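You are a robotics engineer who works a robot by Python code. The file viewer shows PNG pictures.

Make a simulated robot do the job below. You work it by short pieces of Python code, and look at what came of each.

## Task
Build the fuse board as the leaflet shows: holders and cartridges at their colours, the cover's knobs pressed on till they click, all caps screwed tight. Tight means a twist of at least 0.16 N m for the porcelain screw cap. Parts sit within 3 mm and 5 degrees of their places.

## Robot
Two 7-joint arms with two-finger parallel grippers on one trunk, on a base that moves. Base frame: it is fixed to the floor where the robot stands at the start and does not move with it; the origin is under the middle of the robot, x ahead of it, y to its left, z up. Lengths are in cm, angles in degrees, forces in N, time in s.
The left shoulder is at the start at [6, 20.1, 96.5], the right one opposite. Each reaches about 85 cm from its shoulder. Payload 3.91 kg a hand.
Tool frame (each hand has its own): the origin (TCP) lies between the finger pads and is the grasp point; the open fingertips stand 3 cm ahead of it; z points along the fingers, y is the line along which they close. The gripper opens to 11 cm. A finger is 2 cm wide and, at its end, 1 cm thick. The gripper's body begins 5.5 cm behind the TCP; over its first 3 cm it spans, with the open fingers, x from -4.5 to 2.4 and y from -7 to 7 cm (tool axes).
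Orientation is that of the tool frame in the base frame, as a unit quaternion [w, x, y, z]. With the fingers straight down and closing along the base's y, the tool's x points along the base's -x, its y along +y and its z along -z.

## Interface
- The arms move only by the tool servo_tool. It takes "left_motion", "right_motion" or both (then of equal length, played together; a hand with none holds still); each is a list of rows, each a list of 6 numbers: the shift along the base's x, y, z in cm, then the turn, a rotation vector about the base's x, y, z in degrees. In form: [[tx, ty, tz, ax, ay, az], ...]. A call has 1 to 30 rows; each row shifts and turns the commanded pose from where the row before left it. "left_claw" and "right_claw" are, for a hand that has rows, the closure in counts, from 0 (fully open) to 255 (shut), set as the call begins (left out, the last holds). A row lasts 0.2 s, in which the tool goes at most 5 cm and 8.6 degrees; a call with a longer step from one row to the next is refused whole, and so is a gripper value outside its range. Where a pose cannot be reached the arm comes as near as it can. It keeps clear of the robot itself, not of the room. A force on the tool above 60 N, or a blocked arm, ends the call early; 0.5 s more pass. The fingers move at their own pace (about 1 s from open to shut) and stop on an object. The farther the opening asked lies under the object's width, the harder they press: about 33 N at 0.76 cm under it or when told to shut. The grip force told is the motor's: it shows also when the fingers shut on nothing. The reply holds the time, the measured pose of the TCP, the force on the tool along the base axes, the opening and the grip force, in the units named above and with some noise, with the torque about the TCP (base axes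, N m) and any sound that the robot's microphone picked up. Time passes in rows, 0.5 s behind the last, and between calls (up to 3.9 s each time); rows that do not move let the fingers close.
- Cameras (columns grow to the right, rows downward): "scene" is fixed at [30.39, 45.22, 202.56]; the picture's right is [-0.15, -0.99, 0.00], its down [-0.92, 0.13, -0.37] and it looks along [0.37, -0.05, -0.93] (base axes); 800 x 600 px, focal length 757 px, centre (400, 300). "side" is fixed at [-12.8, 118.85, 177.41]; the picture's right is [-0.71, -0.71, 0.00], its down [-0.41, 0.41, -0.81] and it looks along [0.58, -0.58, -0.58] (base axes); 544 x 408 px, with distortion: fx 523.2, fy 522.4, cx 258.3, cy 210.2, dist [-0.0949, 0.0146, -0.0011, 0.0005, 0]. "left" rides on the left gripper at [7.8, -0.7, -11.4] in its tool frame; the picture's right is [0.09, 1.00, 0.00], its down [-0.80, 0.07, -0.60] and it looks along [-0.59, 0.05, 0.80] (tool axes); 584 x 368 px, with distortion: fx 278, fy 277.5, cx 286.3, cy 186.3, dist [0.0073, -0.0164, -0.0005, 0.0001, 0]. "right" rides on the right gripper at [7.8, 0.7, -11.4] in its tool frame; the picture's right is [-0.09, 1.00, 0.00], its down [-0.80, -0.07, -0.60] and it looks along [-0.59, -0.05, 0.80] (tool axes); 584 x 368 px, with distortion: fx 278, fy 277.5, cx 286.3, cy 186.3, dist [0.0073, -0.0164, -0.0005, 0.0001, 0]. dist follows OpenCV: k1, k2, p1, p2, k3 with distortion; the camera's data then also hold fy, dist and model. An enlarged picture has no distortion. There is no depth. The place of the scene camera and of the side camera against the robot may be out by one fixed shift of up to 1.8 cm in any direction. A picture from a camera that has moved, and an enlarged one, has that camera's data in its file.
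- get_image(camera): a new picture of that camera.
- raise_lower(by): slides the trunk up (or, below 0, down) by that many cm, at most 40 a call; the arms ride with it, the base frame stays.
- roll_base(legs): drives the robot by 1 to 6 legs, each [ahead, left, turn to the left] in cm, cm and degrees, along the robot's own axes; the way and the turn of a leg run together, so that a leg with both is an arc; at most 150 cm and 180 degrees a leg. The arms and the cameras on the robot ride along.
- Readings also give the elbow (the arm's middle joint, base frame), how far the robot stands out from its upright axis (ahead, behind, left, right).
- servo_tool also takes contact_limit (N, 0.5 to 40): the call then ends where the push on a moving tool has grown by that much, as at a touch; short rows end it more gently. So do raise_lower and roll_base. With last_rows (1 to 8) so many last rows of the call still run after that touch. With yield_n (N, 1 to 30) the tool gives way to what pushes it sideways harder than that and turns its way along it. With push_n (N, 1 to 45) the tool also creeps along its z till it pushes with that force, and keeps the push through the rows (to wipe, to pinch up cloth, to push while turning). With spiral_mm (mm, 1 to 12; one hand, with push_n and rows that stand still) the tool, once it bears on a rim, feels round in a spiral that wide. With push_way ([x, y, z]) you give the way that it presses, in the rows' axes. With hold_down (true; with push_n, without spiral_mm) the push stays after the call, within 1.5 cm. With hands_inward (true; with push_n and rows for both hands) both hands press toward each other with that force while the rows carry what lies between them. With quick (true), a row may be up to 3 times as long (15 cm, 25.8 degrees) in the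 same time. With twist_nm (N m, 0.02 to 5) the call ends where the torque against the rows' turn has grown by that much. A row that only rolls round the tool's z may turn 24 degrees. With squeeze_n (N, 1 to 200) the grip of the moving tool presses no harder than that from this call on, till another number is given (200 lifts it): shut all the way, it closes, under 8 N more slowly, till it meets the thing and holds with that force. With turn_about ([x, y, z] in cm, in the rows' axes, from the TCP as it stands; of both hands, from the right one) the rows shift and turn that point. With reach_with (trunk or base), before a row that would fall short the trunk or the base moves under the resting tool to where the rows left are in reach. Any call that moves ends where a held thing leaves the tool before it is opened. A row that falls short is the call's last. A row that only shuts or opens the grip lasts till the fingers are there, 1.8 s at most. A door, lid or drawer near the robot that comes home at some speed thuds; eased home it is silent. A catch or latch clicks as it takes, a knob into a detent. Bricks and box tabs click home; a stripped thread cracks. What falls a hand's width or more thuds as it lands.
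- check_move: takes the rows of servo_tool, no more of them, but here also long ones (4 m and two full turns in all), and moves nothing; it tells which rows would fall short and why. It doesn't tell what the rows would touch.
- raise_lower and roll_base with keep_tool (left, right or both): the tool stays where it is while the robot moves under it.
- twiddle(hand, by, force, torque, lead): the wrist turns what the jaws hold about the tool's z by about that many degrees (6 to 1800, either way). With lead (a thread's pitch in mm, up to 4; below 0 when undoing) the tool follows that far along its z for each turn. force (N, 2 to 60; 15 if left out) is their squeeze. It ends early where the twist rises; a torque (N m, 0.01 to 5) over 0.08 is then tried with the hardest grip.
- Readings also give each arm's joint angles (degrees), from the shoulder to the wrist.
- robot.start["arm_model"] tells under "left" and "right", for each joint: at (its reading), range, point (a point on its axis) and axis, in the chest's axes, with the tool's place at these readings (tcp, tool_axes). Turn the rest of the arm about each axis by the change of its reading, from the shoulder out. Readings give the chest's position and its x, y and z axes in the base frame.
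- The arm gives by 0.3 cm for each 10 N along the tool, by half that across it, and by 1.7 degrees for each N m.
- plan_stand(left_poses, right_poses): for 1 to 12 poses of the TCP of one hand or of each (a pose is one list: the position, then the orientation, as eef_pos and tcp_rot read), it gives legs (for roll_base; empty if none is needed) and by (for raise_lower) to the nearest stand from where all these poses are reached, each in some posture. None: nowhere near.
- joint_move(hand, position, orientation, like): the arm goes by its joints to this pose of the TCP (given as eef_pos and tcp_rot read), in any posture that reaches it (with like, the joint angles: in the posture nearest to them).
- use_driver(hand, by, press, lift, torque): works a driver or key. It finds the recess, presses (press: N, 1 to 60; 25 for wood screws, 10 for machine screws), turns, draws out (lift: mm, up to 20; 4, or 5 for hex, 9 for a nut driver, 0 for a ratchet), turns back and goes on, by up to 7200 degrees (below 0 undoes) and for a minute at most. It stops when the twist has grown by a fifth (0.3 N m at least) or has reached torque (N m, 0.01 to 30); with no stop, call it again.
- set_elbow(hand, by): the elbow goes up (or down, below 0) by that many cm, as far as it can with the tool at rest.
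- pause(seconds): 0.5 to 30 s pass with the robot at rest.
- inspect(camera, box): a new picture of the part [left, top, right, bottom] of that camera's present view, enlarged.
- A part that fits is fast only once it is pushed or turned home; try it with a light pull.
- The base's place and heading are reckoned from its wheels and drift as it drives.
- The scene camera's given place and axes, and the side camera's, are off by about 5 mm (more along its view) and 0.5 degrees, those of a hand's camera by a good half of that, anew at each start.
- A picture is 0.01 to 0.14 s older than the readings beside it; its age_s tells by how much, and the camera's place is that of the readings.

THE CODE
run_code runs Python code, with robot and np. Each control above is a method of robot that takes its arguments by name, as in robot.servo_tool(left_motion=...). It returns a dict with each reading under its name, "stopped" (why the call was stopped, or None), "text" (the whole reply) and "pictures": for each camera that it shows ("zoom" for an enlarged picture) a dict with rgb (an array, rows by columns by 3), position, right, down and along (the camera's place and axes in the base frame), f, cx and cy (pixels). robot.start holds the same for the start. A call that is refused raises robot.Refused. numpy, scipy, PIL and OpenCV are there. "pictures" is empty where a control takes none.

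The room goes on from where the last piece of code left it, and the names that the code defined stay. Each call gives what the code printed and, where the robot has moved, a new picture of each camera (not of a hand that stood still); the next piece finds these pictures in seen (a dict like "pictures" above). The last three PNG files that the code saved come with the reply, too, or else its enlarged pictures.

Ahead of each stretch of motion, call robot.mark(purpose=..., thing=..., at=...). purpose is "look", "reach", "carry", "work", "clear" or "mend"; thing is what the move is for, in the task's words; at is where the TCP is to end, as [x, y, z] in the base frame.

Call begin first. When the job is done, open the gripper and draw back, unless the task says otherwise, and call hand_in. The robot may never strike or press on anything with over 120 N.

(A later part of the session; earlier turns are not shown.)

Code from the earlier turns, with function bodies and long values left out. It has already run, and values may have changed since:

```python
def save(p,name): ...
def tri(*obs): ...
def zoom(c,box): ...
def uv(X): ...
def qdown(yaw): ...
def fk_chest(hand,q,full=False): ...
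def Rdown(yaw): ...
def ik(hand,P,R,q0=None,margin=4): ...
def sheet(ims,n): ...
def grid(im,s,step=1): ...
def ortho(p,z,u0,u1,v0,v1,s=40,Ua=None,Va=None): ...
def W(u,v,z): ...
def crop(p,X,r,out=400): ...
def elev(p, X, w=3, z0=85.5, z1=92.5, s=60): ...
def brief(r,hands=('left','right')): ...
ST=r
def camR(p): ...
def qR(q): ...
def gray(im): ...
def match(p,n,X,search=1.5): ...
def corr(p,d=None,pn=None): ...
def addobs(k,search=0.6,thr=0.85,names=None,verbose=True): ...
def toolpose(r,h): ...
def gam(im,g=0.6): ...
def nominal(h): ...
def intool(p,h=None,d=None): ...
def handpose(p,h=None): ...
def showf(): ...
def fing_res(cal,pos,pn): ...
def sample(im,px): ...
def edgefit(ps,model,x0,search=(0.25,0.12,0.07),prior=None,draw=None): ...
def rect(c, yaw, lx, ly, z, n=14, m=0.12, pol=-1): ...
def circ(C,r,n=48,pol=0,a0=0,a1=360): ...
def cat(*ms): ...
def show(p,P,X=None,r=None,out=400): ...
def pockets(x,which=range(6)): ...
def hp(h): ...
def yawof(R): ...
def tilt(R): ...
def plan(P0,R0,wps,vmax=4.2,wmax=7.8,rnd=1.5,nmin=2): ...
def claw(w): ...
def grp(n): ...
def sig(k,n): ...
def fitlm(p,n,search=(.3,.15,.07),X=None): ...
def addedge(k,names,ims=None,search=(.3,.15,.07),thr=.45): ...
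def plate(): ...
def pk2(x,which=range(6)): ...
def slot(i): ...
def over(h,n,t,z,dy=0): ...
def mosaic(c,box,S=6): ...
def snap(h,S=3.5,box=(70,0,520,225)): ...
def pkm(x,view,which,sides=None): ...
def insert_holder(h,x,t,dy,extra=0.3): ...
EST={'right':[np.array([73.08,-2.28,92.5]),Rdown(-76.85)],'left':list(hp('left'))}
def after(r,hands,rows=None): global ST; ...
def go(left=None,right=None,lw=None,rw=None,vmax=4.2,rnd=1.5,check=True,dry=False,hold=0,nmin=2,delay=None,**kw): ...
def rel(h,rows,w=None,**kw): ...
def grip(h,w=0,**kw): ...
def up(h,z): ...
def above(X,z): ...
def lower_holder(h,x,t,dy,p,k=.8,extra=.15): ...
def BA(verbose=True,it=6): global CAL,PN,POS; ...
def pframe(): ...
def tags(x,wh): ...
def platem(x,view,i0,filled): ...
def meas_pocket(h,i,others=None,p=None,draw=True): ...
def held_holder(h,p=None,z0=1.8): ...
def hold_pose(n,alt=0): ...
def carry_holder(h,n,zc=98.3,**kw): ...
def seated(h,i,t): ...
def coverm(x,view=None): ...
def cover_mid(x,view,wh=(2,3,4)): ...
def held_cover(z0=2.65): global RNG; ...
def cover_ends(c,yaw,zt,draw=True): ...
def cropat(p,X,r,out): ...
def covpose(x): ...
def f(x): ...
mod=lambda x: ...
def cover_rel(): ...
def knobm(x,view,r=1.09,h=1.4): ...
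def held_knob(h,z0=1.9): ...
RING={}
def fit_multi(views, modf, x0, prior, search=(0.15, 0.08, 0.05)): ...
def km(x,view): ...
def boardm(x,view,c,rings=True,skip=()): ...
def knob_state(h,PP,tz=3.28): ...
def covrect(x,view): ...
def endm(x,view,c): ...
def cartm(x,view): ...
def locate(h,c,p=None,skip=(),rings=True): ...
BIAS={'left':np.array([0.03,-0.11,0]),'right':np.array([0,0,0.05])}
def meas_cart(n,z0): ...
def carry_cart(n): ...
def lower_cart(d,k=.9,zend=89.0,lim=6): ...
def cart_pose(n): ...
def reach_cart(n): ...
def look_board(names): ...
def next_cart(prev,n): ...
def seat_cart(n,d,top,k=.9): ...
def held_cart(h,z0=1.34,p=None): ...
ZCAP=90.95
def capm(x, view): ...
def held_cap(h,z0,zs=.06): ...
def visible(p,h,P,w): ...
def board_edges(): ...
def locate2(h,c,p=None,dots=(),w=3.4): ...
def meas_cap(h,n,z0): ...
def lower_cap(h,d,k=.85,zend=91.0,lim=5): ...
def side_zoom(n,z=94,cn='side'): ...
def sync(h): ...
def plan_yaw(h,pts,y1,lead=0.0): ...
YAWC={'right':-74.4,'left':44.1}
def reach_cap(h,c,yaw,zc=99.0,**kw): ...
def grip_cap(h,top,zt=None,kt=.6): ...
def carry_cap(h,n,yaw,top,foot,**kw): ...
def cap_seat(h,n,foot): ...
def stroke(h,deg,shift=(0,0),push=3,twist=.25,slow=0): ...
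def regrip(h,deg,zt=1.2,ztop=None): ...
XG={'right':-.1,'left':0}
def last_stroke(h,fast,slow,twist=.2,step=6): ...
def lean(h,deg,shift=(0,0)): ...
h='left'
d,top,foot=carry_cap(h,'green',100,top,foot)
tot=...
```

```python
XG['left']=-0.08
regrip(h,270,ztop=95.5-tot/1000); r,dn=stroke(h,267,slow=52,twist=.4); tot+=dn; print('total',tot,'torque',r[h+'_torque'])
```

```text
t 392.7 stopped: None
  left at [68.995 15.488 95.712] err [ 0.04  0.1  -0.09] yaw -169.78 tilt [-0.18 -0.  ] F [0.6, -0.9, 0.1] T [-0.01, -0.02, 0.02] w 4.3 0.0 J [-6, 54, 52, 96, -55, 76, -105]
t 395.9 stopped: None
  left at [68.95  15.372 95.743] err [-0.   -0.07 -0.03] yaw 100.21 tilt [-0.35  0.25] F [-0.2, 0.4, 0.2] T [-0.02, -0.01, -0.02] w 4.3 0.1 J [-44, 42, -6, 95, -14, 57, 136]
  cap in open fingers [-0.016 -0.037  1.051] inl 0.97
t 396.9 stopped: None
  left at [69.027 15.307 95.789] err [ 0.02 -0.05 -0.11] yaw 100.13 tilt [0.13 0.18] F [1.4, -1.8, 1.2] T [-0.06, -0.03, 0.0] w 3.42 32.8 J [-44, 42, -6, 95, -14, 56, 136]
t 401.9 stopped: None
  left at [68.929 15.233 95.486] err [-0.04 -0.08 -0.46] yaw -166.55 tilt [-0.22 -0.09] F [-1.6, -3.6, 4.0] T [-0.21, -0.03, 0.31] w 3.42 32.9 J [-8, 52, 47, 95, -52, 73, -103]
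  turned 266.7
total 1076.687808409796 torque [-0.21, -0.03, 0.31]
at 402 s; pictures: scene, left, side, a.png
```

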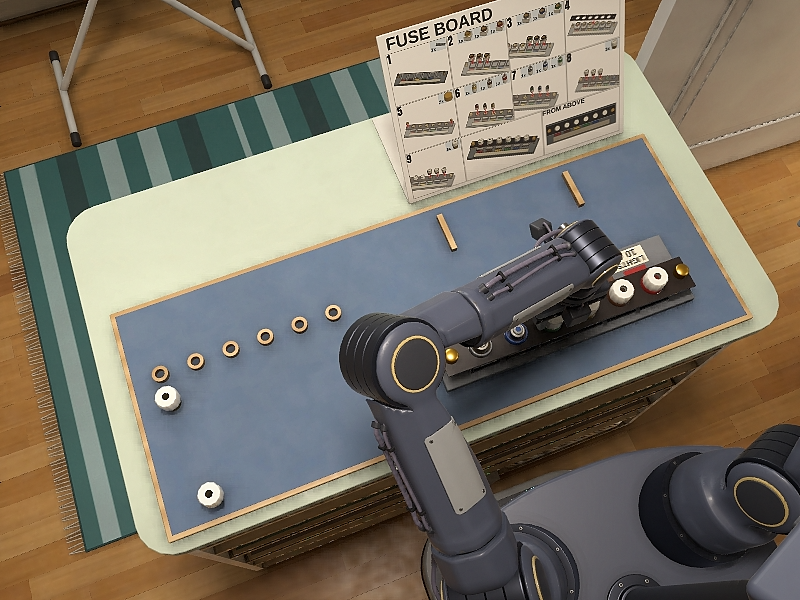

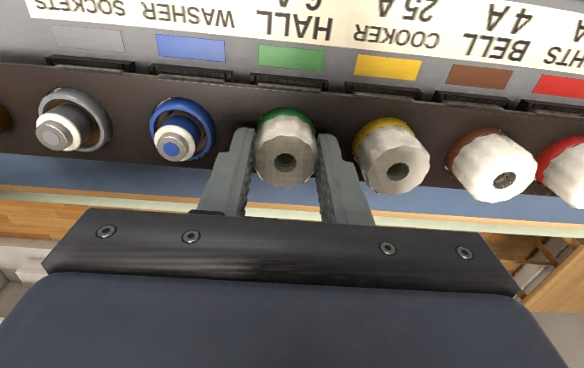

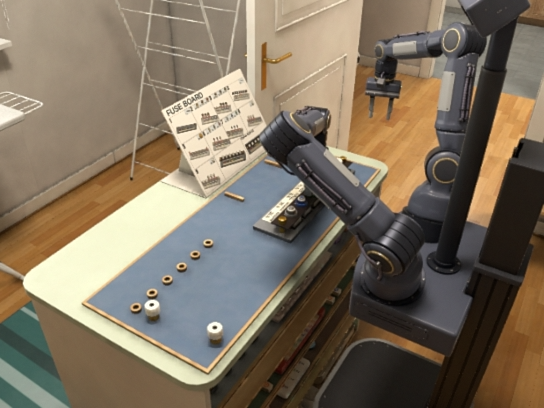

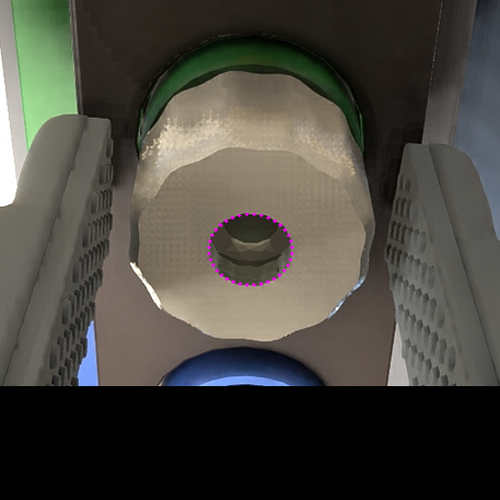

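```python
robot.mark(purpose='clear',thing='screw cap on the green holder',at=list(above(EST[h][0],99.3)))
r=grip(h,4.7); sync(h); print(EST[h][0], yawof(EST[h][1]), YAWC[h])
top=reach_cap(h,'A',-30.8,zc=99.3)
```

```text
t 403.4 stopped: None
  left at [68.966 15.341 95.6  ] err [-0.02 -0.03  0.21] yaw -166.51 tilt [-0.36 -0.09] F [0.0, 0.3, 0.7] T [0.01, 0.04, -0.03] w 4.73 0.2 J [-8, 52, 47, 95, -52, 73, -103]
[68.966 15.336 95.579] -166.51022970405384 -166.68780840979582
t 408.6 stopped: None
  left at [65.147 75.759 92.031] err [-0.04  0.24 -0.12] yaw -31.06 tilt [-0.44  0.25] F [0.9, -0.2, 0.0] T [-0.01, 0.03, -0.01] w 4.73 0.0 J [44, 41, 18, 62, -31, 70, -66]
cap top [-0.104 -0.035  1.072] foot [-0.135 -0.028  5.272] inl 0.98
at 409 s; pictures: scene, left, side, a.png
```

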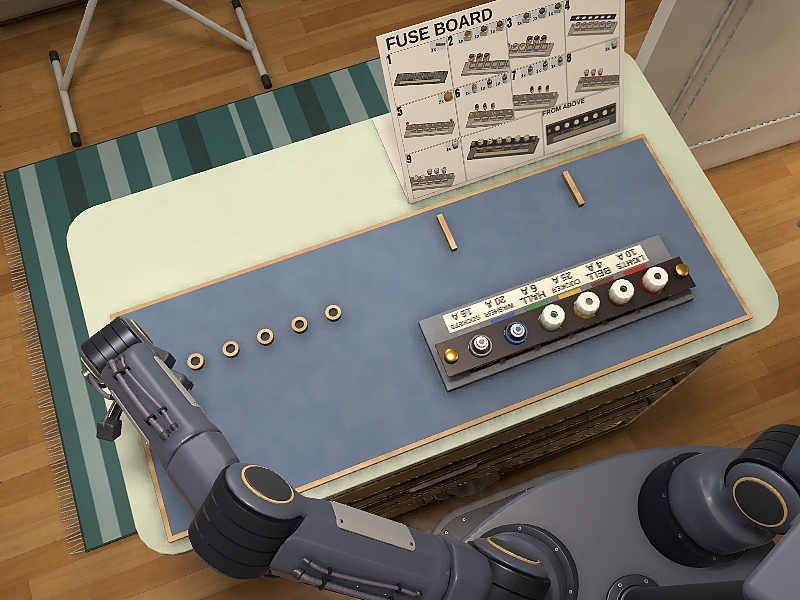

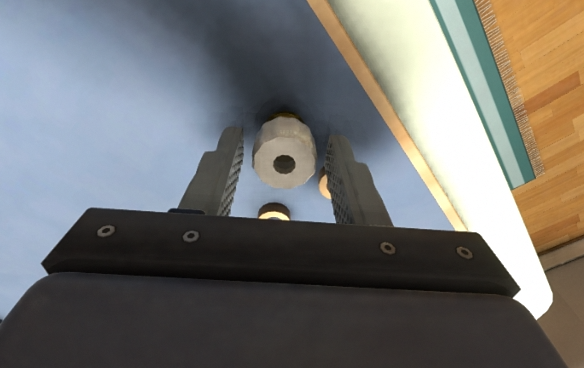

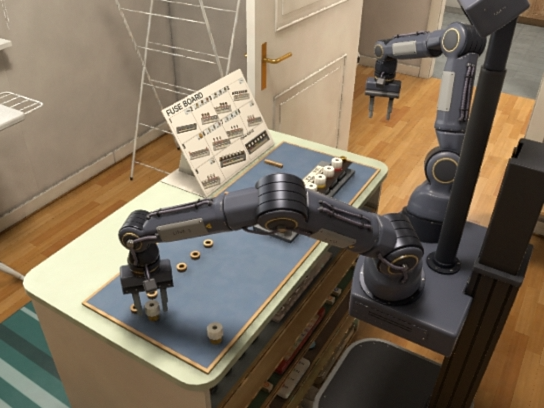

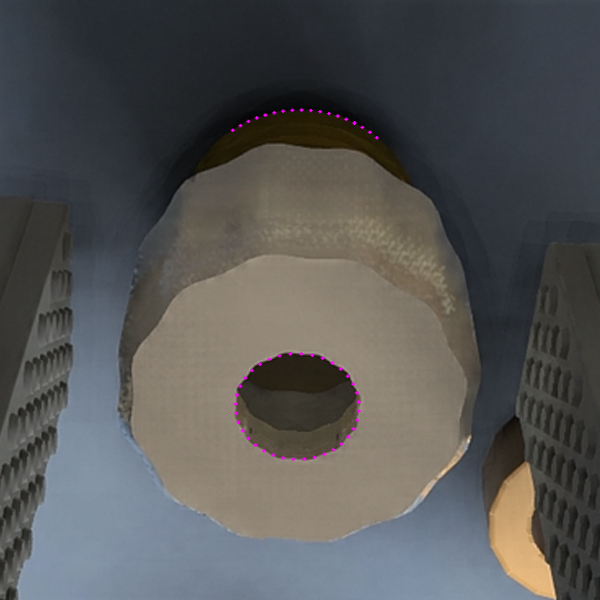

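```python
r=grip_cap(h,top+[0.08,0,0],1.15)
z0=.5*(EST[h][0][2]+hp(h)[0][2])-ZCAP; top,foot,im=held_cap(h,z0,.02); save(im,'b.png')
assert 3.3<ST['left_grip_width']<3.48 and np.linalg.norm((top-foot)[:2])<.1
BIAS['left']=np.array([-0.03,0.0,0.08])
d,top,foot=carry_cap(h,'blue',100,top,foot)
```

```text
t 409.7 stopped: None
  left at [65.198 75.597 92.1  ] err [ 0.03  0.02 -0.09] yaw -31.01 tilt [-0.09  0.14] F [0.0, 0.9, 0.3] T [-0.01, 0.01, -0.01] w 3.4 33.1 J [44, 41, 18, 63, -31, 70, -66]
cap top [-0.086 -0.003  1.147] foot [-0.103  0.03   5.347] inl 1.00
t 414.6 stopped: None
  left at [67.698 20.615 99.661] err [-0.   -0.25 -0.1 ] yaw 99.90 tilt [0.09 0.12] F [0.4, -0.7, -0.7] T [-0.01, -0.04, 0.02] w 3.4 33.6 J [-27, 33, 12, 99, -25, 64, 139]
board seen shifted by [-0.022 -0.058 -0.022  0.104] inl 0.72 130 label check [ 0.005 -0.028] 2
cap top [-0.09  -0.004  1.146] foot [-0.098  0.027  5.346] inl 0.95
foot minus holder axis [ 0.099 -0.331 94.28 ] top minus axis [ 0.123 -0.341 98.48 ]
at 415 s; pictures: scene, left, side, b.png, a.png
```

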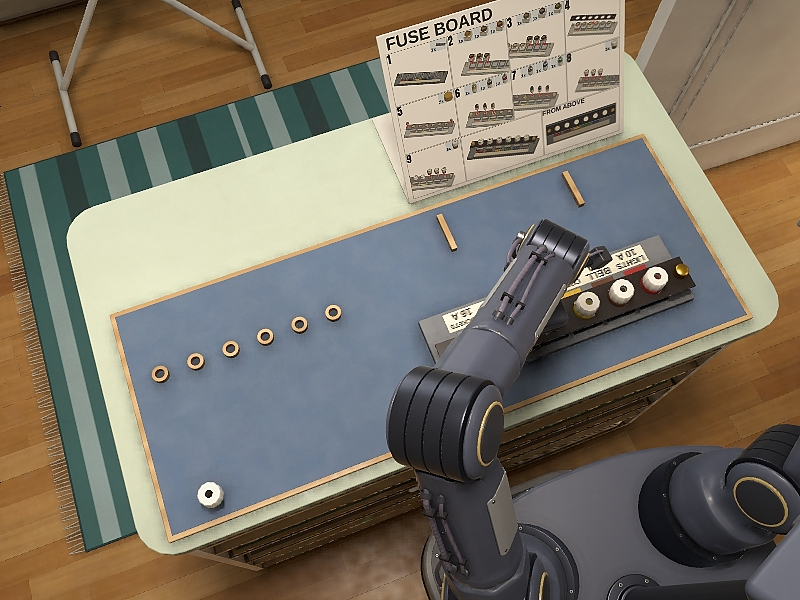

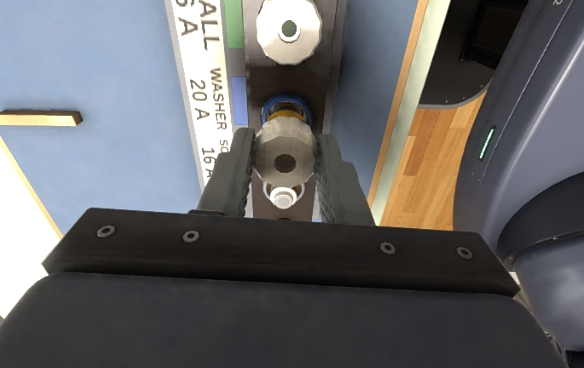

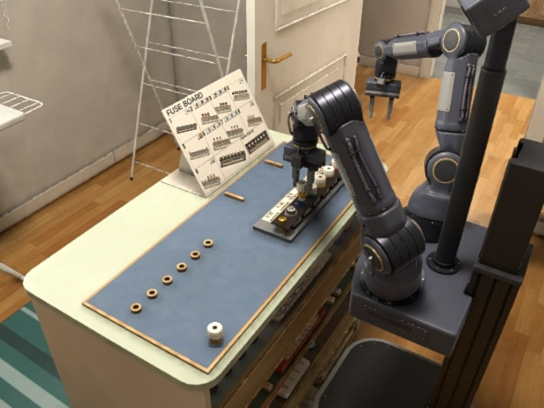

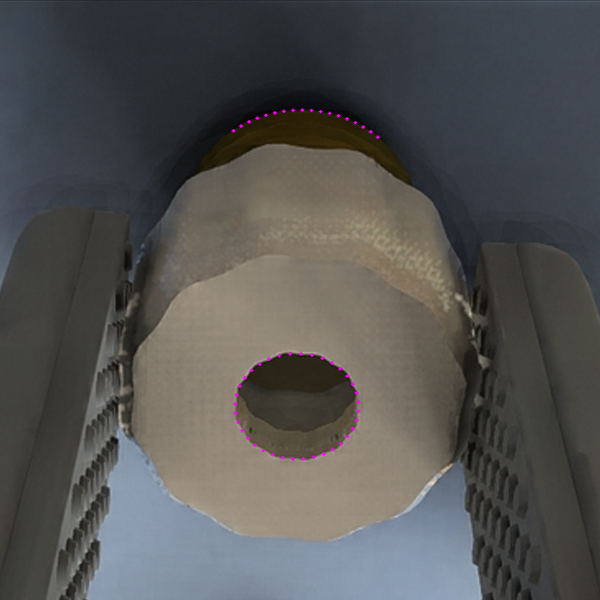

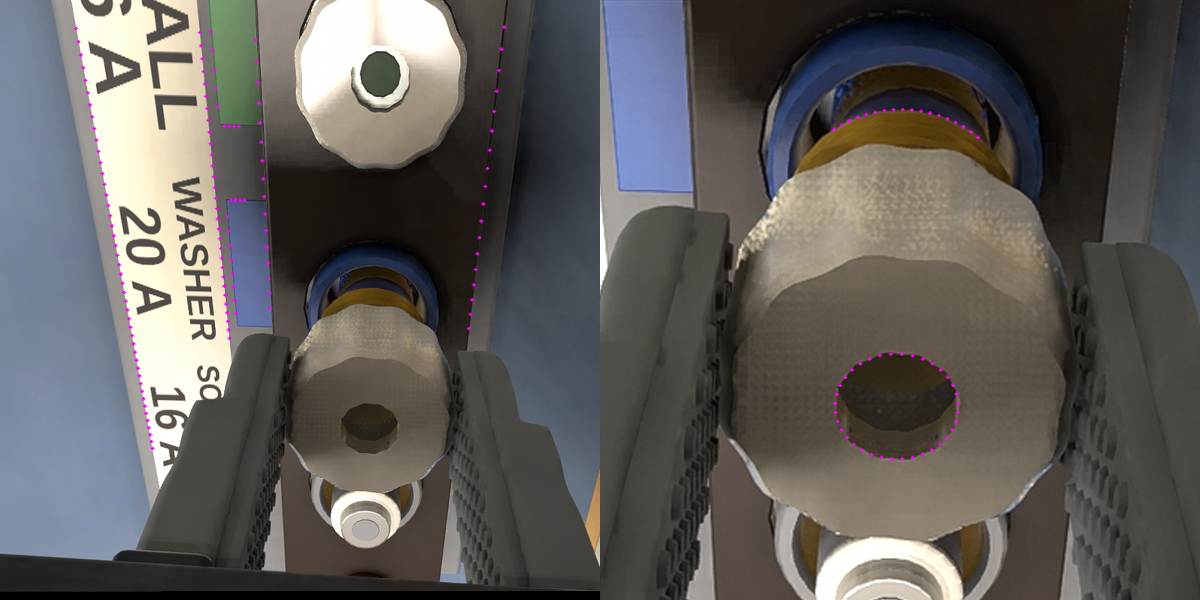

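```python
r=lower_cap(h,d,k=.72); e=cap_seat(h,'blue',foot)
```

```text
t 417.7 stopped: stopped in row 11 (left hand): the force on the tool changed by as much as was asked; the 
  left at [67.614 20.996 96.675] err [ 0.01 -0.04  0.21] yaw 99.93 tilt [0.12 0.03] F [-0.9, -0.2, -0.3] T [0.02, -0.07, -0.01] w 3.4 32.5 J [-26, 35, 10, 102, -26, 58, 140]
board seen shifted by [ 0.03  -0.074 -0.077  0.103] inl 0.77 126 label check [0.002 0.027] 2
foot minus axis [-0.069  0.058 91.321]
at 418 s; pictures: scene, left, side, a.png
```

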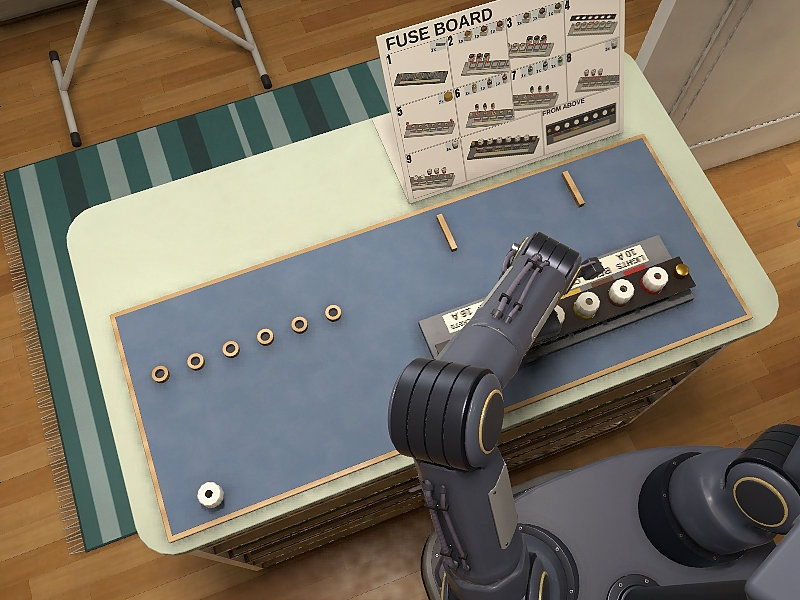

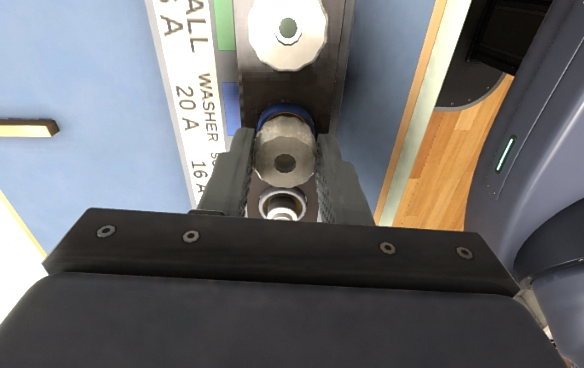

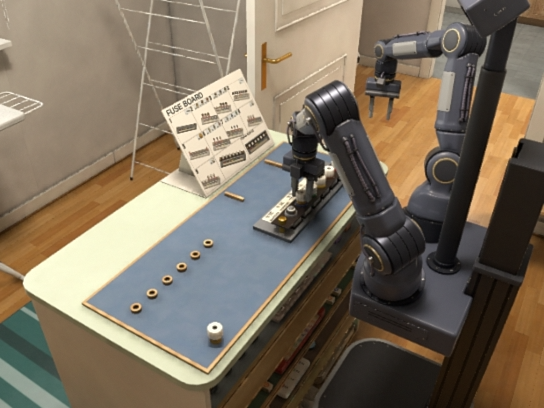

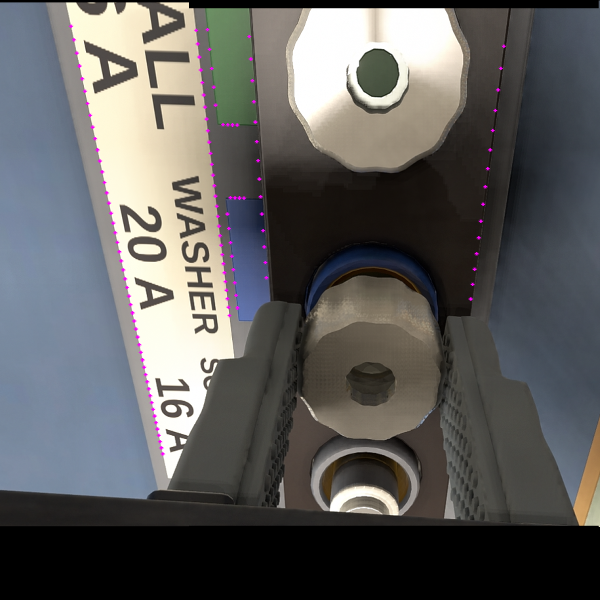

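```python
robot.mark(purpose='work',thing='screw cap on the blue holder',at=list(np.r_[RING['blue'],95.6]))
r,tot=stroke(h,270,shift=(0.04,-0.03)); print(tot, EST[h][0])
```

```text
t 421.0 stopped: None
  left at [67.716 21.155 96.469] err [ 0.08  0.14 -0.24] yaw -169.95 tilt [-0.03  0.2 ] F [-1.7, 0.6, 0.7] T [0.21, 0.05, 0.01] w 3.4 32.6 J [5, 50, 58, 102, -56, 77, -108]
  turned 269.9
269.87795000556537 [67.686 21.05  96.448]
at 421 s; pictures: scene, left, side
```

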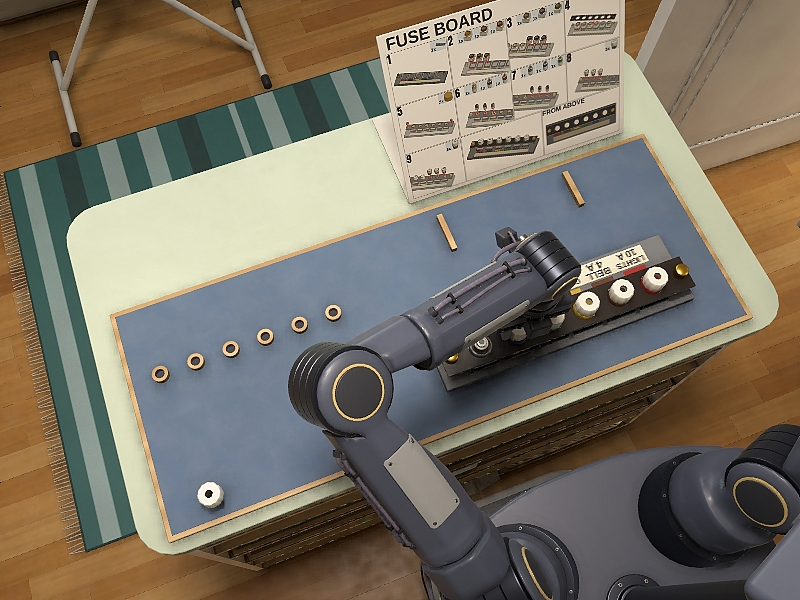

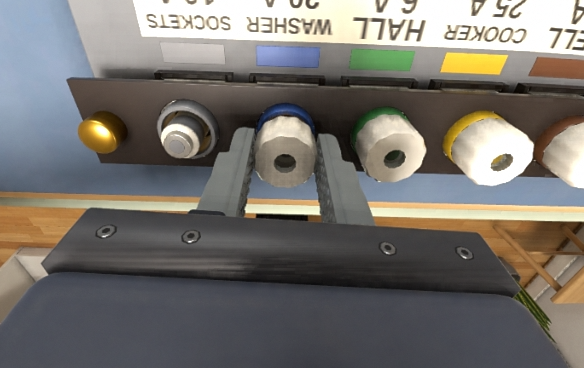

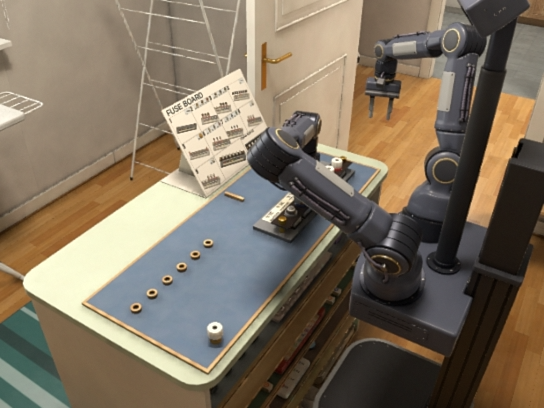

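```python
for k in range(2):
    regrip(h,270,ztop=95.5-tot/1000); r,dn=stroke(h,270); tot+=dn; print('total',tot)
    if r['stopped']: break
```

```text
t 421.8 stopped: None
  left at [67.647 21.007 96.374] err [-0.03 -0.05 -0.09] yaw -170.01 tilt [-0.11  0.19] F [-0.3, 0.3, 0.7] T [-0.01, 0.0, 0.01] w 4.31 0.0 J [5, 50, 57, 102, -56, 77, -108]
t 424.7 stopped: None
  left at [67.734 20.951 96.471] err [ 0.05 -0.09  0.04] yaw 100.06 tilt [-0.1  -0.09] F [0.4, 0.7, 0.5] T [0.0, -0.02, 0.01] w 4.31 0.1 J [-32, 35, 2, 102, -21, 57, 136]
  cap in open fingers [-0.301  0.062  1.24 ] inl 1.00
t 425.7 stopped: None
  left at [67.697 21.161 96.393] err [ 0.06  0.01 -0.  ] yaw 99.97 tilt [-0.28  0.04] F [0.4, 1.6, -0.2] T [0.03, -0.04, 0.03] w 3.41 32.7 J [-32, 35, 2, 102, -22, 57, 136]
t 429.1 stopped: None
  left at [67.62  21.127 96.093] err [-0.01  0.01 -0.37] yaw -170.22 tilt [-0.04 -0.31] F [-1.2, -1.0, 2.0] T [-0.01, -0.02, 0.03] w 3.41 32.9 J [3, 48, 53, 103, -53, 73, -110]
  turned 270.2
total 540.0735700941459
t 430.0 stopped: None
  left at [67.607 21.129 95.921] err [-0.05 -0.01 -0.09] yaw -170.08 tilt [-0.15 -0.05] F [0.6, 0.4, -0.6] T [0.05, -0.02, -0.01] w 4.3 0.0 J [3, 48, 53, 103, -53, 73, -110]
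t 433.1 stopped: None
  left at [67.552 21.098 96.025] err [-0.08 -0.04  0.01] yaw 100.24 tilt [ 0.15 -0.04] F [0.1, 0.2, 0.2] T [0.0, 0.0, 0.03] w 4.3 0.1 J [-36, 35, -4, 103, -18, 54, 133]
  cap in open fingers [-0.116 -0.047  1.065] inl 0.97
t 434.7 stopped: None
  left at [67.616 21.228 96.145] err [-0.02  0.07  0.06] yaw 100.14 tilt [0.07 0.09] F [0.3, 1.0, -0.6] T [0.01, 0.0, 0.0] w 3.43 32.9 J [-36, 35, -4, 103, -18, 55, 133]
t 438.1 stopped: None
  left at [67.582 21.13  95.851] err [-0.02 -0.01 -0.31] yaw -170.14 tilt [-0.09 -0.02] F [-1.3, -2.0, 1.4] T [-0.05, -0.04, -0.02] w 3.43 33.4 J [1, 46, 49, 103, -51, 71, -111]
  turned 270.3
total 810.3502165829218
at 438 s; pictures: scene, left, side, a.png
```

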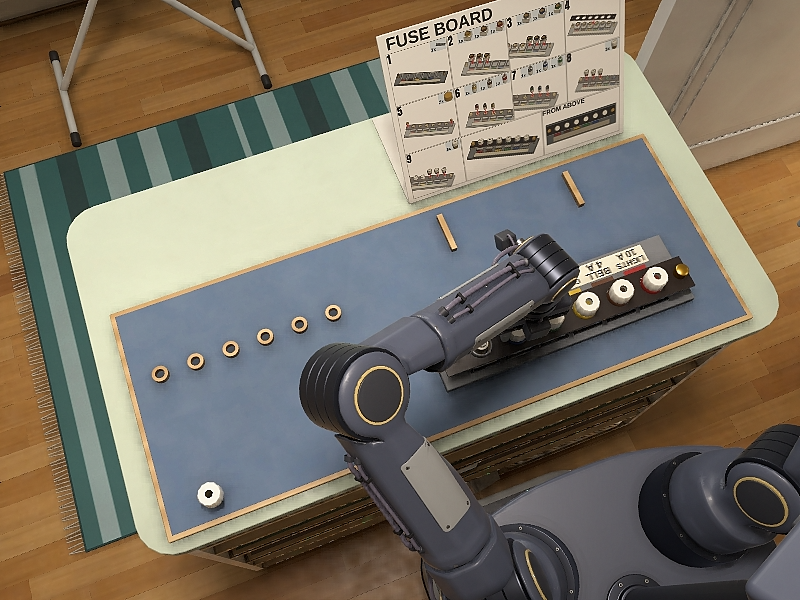

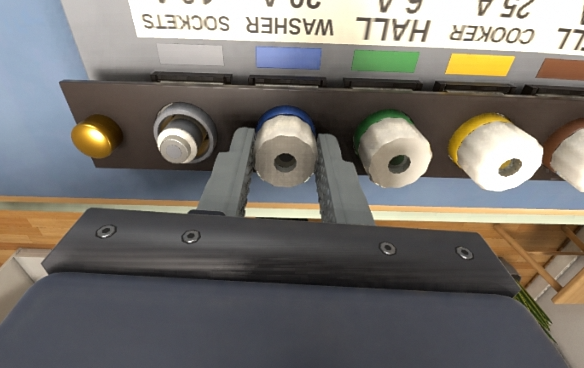

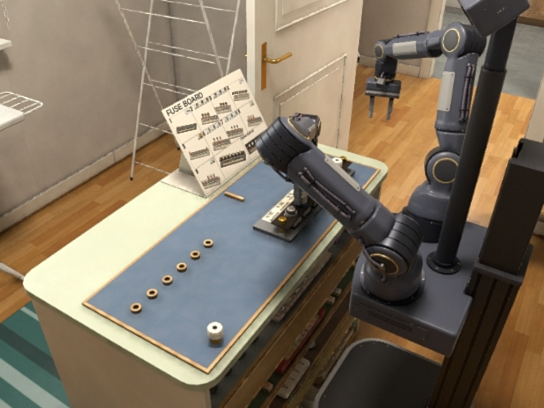

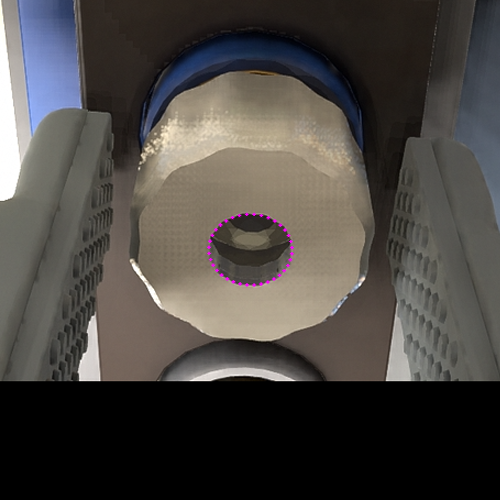

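```python
regrip(h,270,ztop=95.5-tot/1000); r,dn=stroke(h,266,slow=52,twist=.4); tot+=dn; print('total',tot,'torque',r[h+'_torque'])
```

```text
t 438.9 stopped: None
  left at [67.615 21.272 95.72 ] err [-0.    0.11 -0.07] yaw -170.06 tilt [-0.23 -0.  ] F [-0.1, 0.0, -0.7] T [0.02, 0.01, 0.02] w 4.3 0.0 J [1, 46, 49, 103, -51, 71, -111]
t 441.9 stopped: None
  left at [67.64  21.056 95.661] err [ 0.02 -0.15 -0.09] yaw 100.23 tilt [-0.08 -0.01] F [0.1, 0.5, -1.3] T [-0.01, 0.0, 0.01] w 4.3 0.1 J [-40, 36, -9, 103, -14, 54, 130]
  cap in open fingers [-0.149 -0.035  0.971] inl 1.00
t 442.9 stopped: None
  left at [67.659 21.201 95.958] err [ 0.02 -0.02  0.04] yaw 100.17 tilt [-0.18  0.08] F [0.4, 1.6, 0.0] T [0.04, 0.0, -0.01] w 3.38 32.8 J [-40, 36, -9, 102, -14, 54, 130]
t 447.5 stopped: None
  left at [67.531 21.041 95.733] err [-0.1  -0.09 -0.22] yaw -165.84 tilt [ 0.09 -0.41] F [-0.8, -4.1, 0.8] T [-0.18, 0.02, 0.25] w 3.38 32.4 J [-1, 44, 46, 103, -49, 68, -109]
  turned 266.0
total 1076.3585810134418 torque [-0.18, 0.02, 0.25]
at 448 s; pictures: scene, left, side, a.png
```

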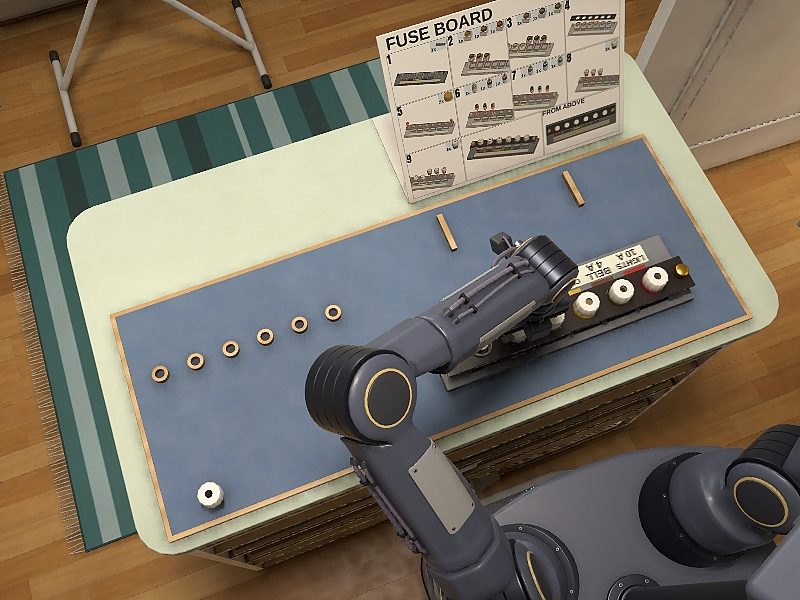

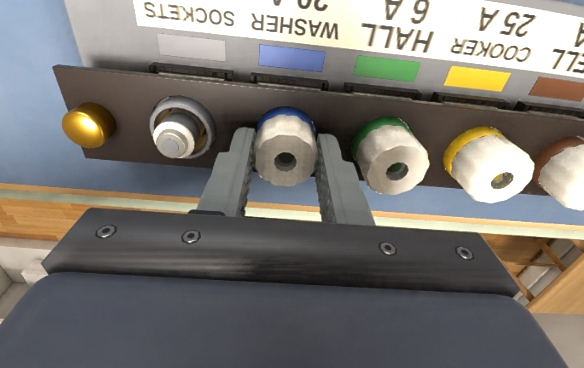

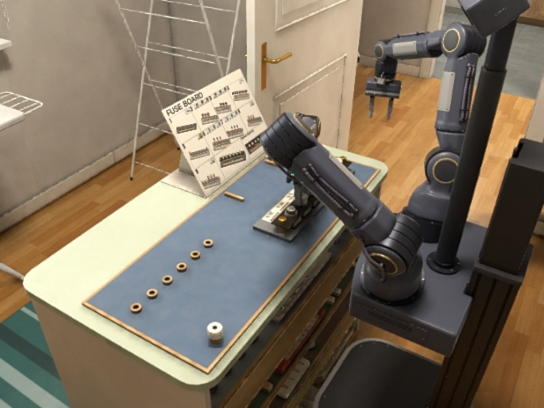

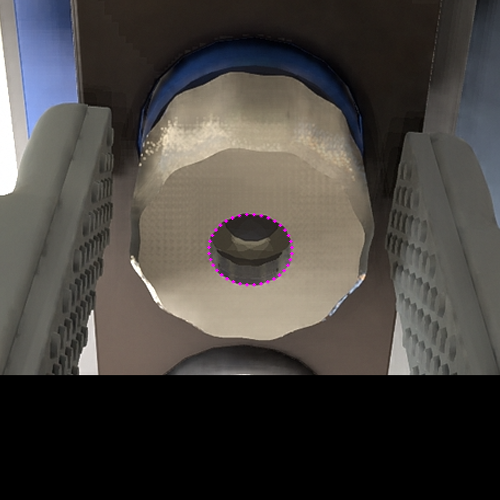

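```python
robot.mark(purpose='clear',thing='screw cap on the blue holder',at=list(above(EST[h][0],99.3)))
r=grip(h,4.7); sync(h); print(EST[h][0], yawof(EST[h][1]), YAWC[h])
top=reach_cap(h,'F',-40.5,zc=99.3)
```

```text
t 449.1 stopped: None
  left at [67.604 21.068 95.795] err [-0.04 -0.12  0.08] yaw -165.86 tilt [-0.12 -0.55] F [0.3, 0.0, 0.3] T [0.01, 0.0, 0.0] w 4.68 0.1 J [-1, 44, 46, 103, -49, 69, -109]
[67.6   21.068 95.786] -165.86027725359884 -166.35858101344184
t 453.7 stopped: None
  left at [49.848 69.984 91.954] err [ 0.07  0.32 -0.19] yaw -40.56 tilt [-0.77 -0.29] F [0.2, 0.4, -0.3] T [0.0, 0.01, -0.01] w 4.68 0.0 J [56, 18, 13, 98, -24, 53, -84]
cap top [-0.144 -0.084  1.052] foot [-0.168 -0.027  5.251] inl 0.95
at 454 s; pictures: scene, left, side, a.png
```

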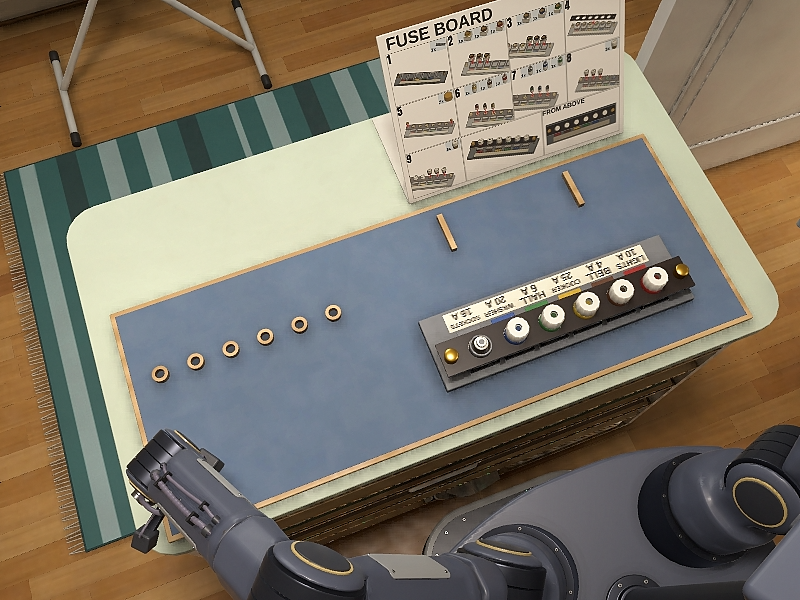

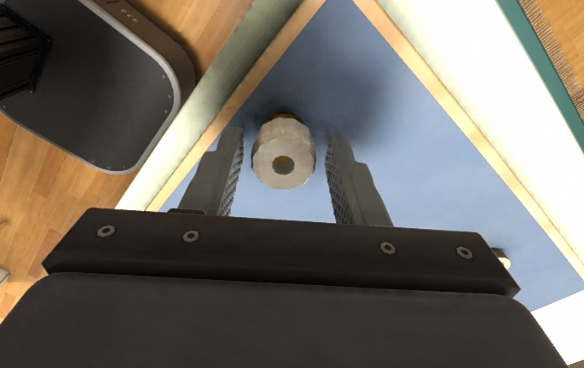

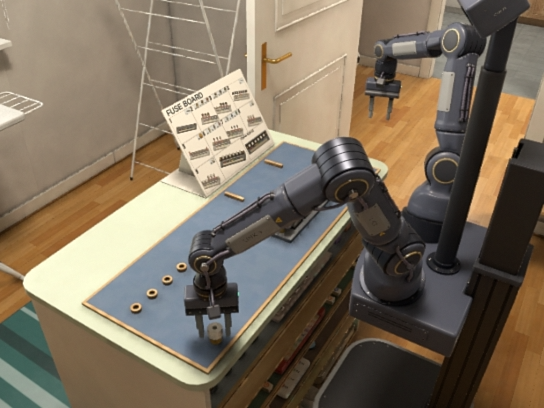

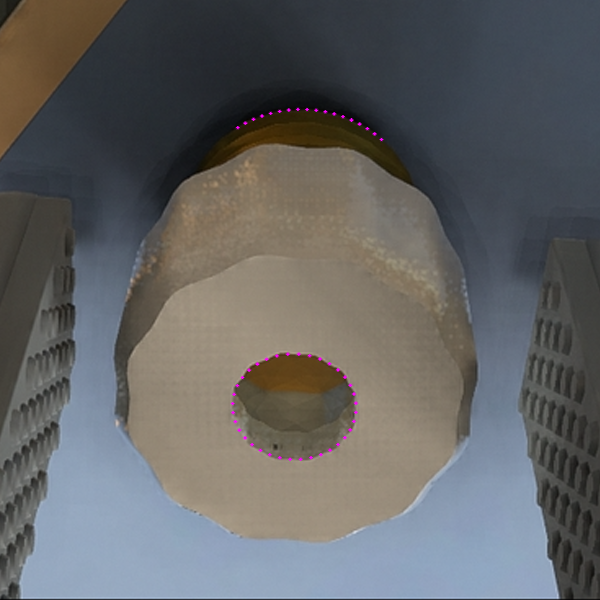

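```python
r=grip_cap(h,top+[0.08,0,0],1.15)
z0=.5*(EST[h][0][2]+hp(h)[0][2])-ZCAP; top,foot,im=held_cap(h,z0,.02); save(im,'b.png')
assert 3.3<ST['left_grip_width']<3.48 and np.linalg.norm((top-foot)[:2])<.1
BIAS['left']=np.array([-0.08,0.16,0.08])
d,top,foot=carry_cap(h,'grey',100,top,foot)
```

```text
t 454.8 stopped: None
  left at [49.722 69.674 92.086] err [-0.06  0.01 -0.16] yaw -40.63 tilt [-0.19 -0.05] F [-0.5, 0.0, 2.3] T [-0.03, 0.04, -0.01] w 3.42 32.9 J [56, 18, 13, 99, -24, 52, -84]
cap top [ 0.025 -0.001  1.147] foot [0.025 0.049 5.347] inl 0.92
t 460.2 stopped: None
  left at [66.274 26.858 99.708] err [ 0.   -0.18 -0.07] yaw 99.73 tilt [ 0.39 -0.08] F [-0.1, -0.1, 0.2] T [0.02, 0.0, 0.01] w 3.42 32.5 J [-9, 27, 25, 106, -31, 64, 137]
board seen shifted by [ 0.089  0.069 -0.086  0.006] inl 0.72 117 label check [-0.001  0.009] 2
cap top [ 0.02  -0.005  1.14 ] foot [0.025 0.052 5.34 ] inl 0.93
foot minus holder axis [-0.051 -0.181 94.392] top minus axis [-0.025 -0.16  98.592]
at 460 s; pictures: scene, left, side, b.png, a.png
```

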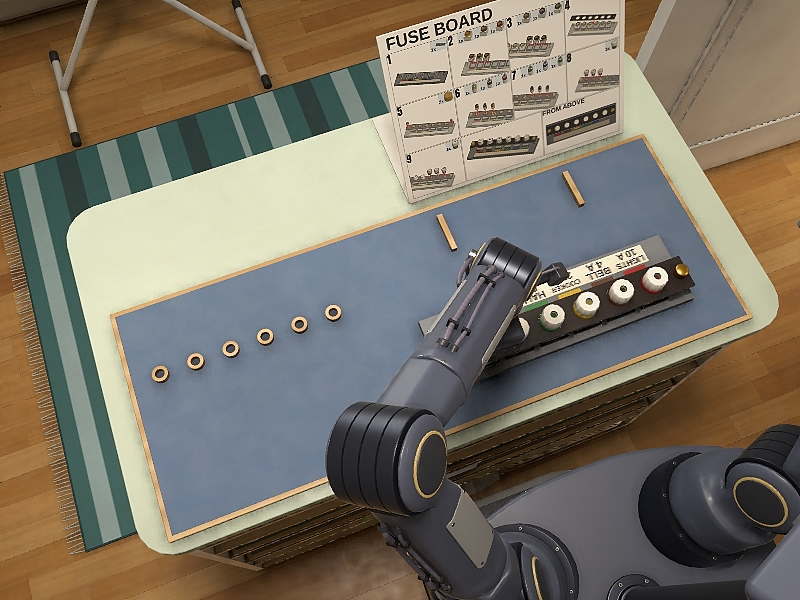

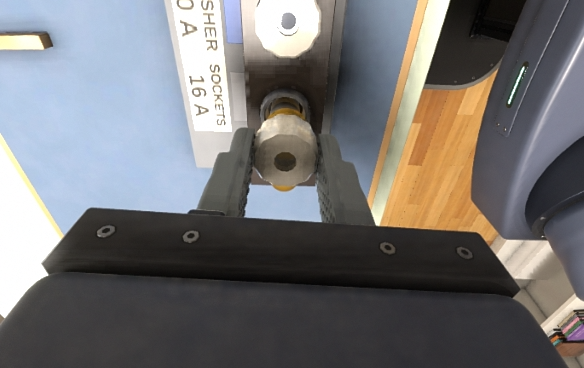

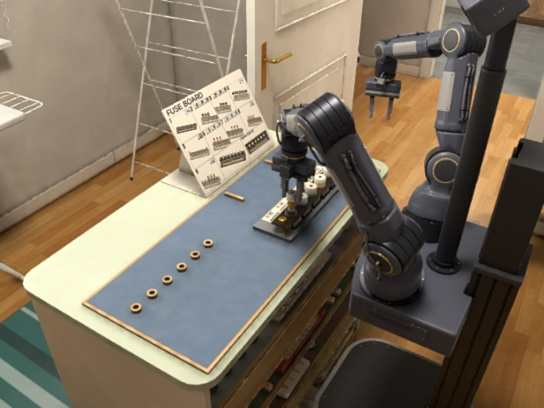

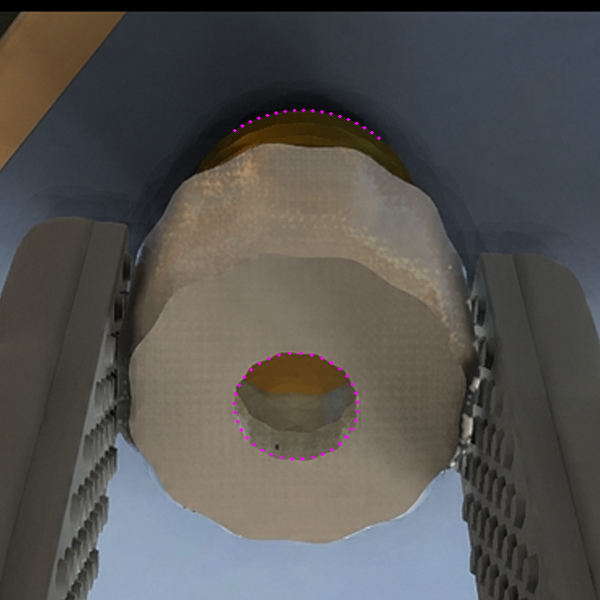

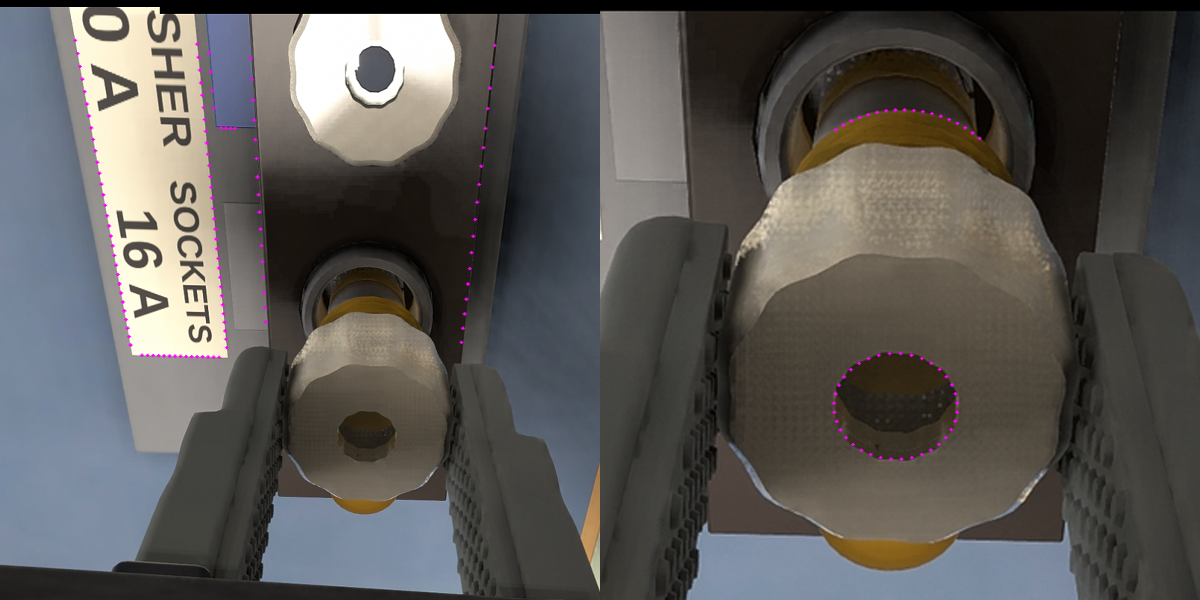

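```python
r=lower_cap(h,np.array([-0.09,-0.06,d[2]]),k=1); e=cap_seat(h,'grey',foot)
```

```text
t 463.1 stopped: stopped in row 11 (left hand): the force on the tool changed by as much as was asked; the 
  left at [66.376 27.034 96.616] err [ 0.02 -0.03  0.29] yaw 99.81 tilt [ 0.31 -0.06] F [-0.5, 1.0, -1.1] T [0.0, 0.0, 0.0] w 3.42 32.5 J [-8, 30, 24, 108, -35, 60, 139]
board seen shifted by [ 0.044 -0.     0.094 -0.002] inl 0.72 107 label check [-0.001  0.005] 1
foot minus axis [ 0.039  0.033 91.228]
at 463 s; pictures: scene, left, side, a.png
```

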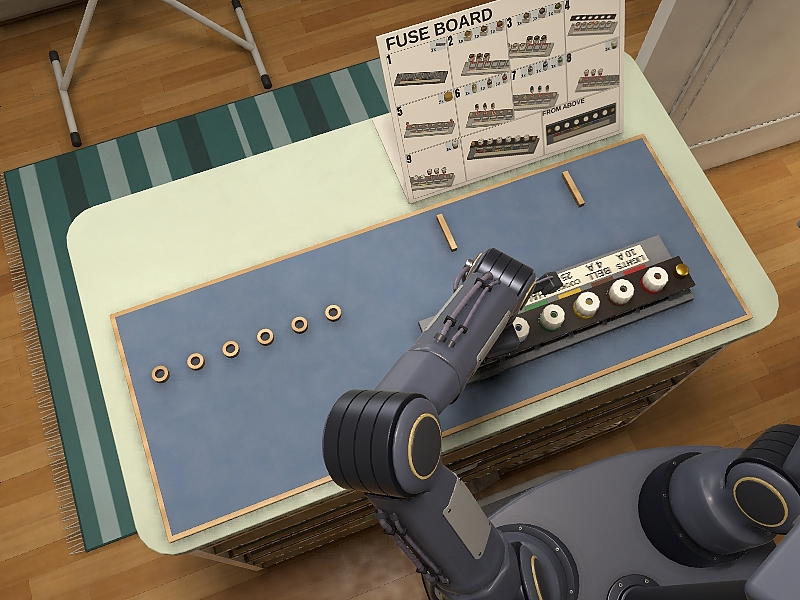

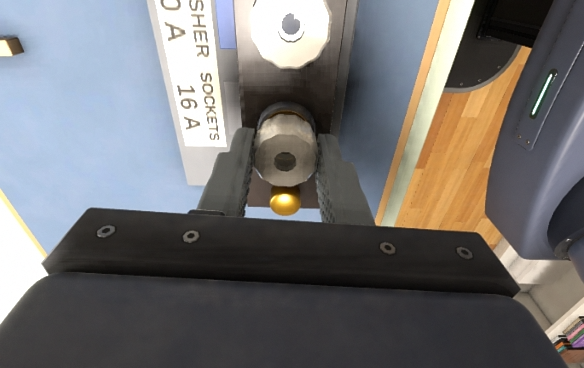

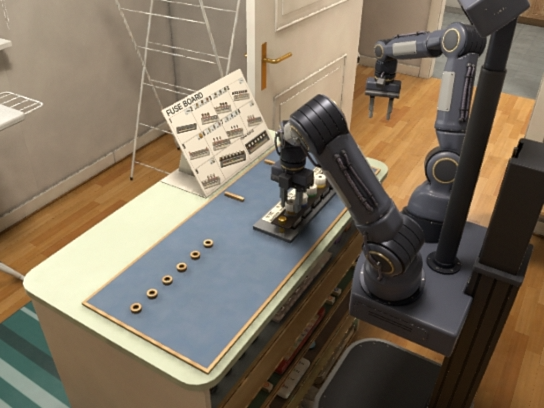

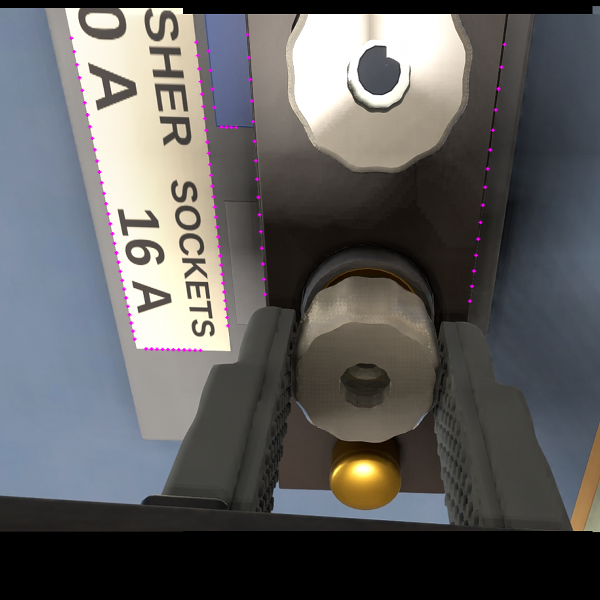

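```python
robot.mark(purpose='work',thing='screw cap on the grey holder',at=list(np.r_[RING['grey'],95.6]))
r,tot=stroke(h,270,shift=(-0.02,-0.03)); print(tot, EST[h][0])
```

```text
t 466.4 stopped: None
  left at [66.2   27.002 96.347] err [-0.05  0.05 -0.36] yaw -170.28 tilt [-0.38  0.21] F [-6.6, -4.1, 2.1] T [0.0, 0.22, 0.03] w 3.42 32.7 J [19, 49, 66, 108, -59, 80, -111]
  turned 270.1
270.0923857058619 [66.345 27.016 96.284]
at 466 s; pictures: scene, left, side
```

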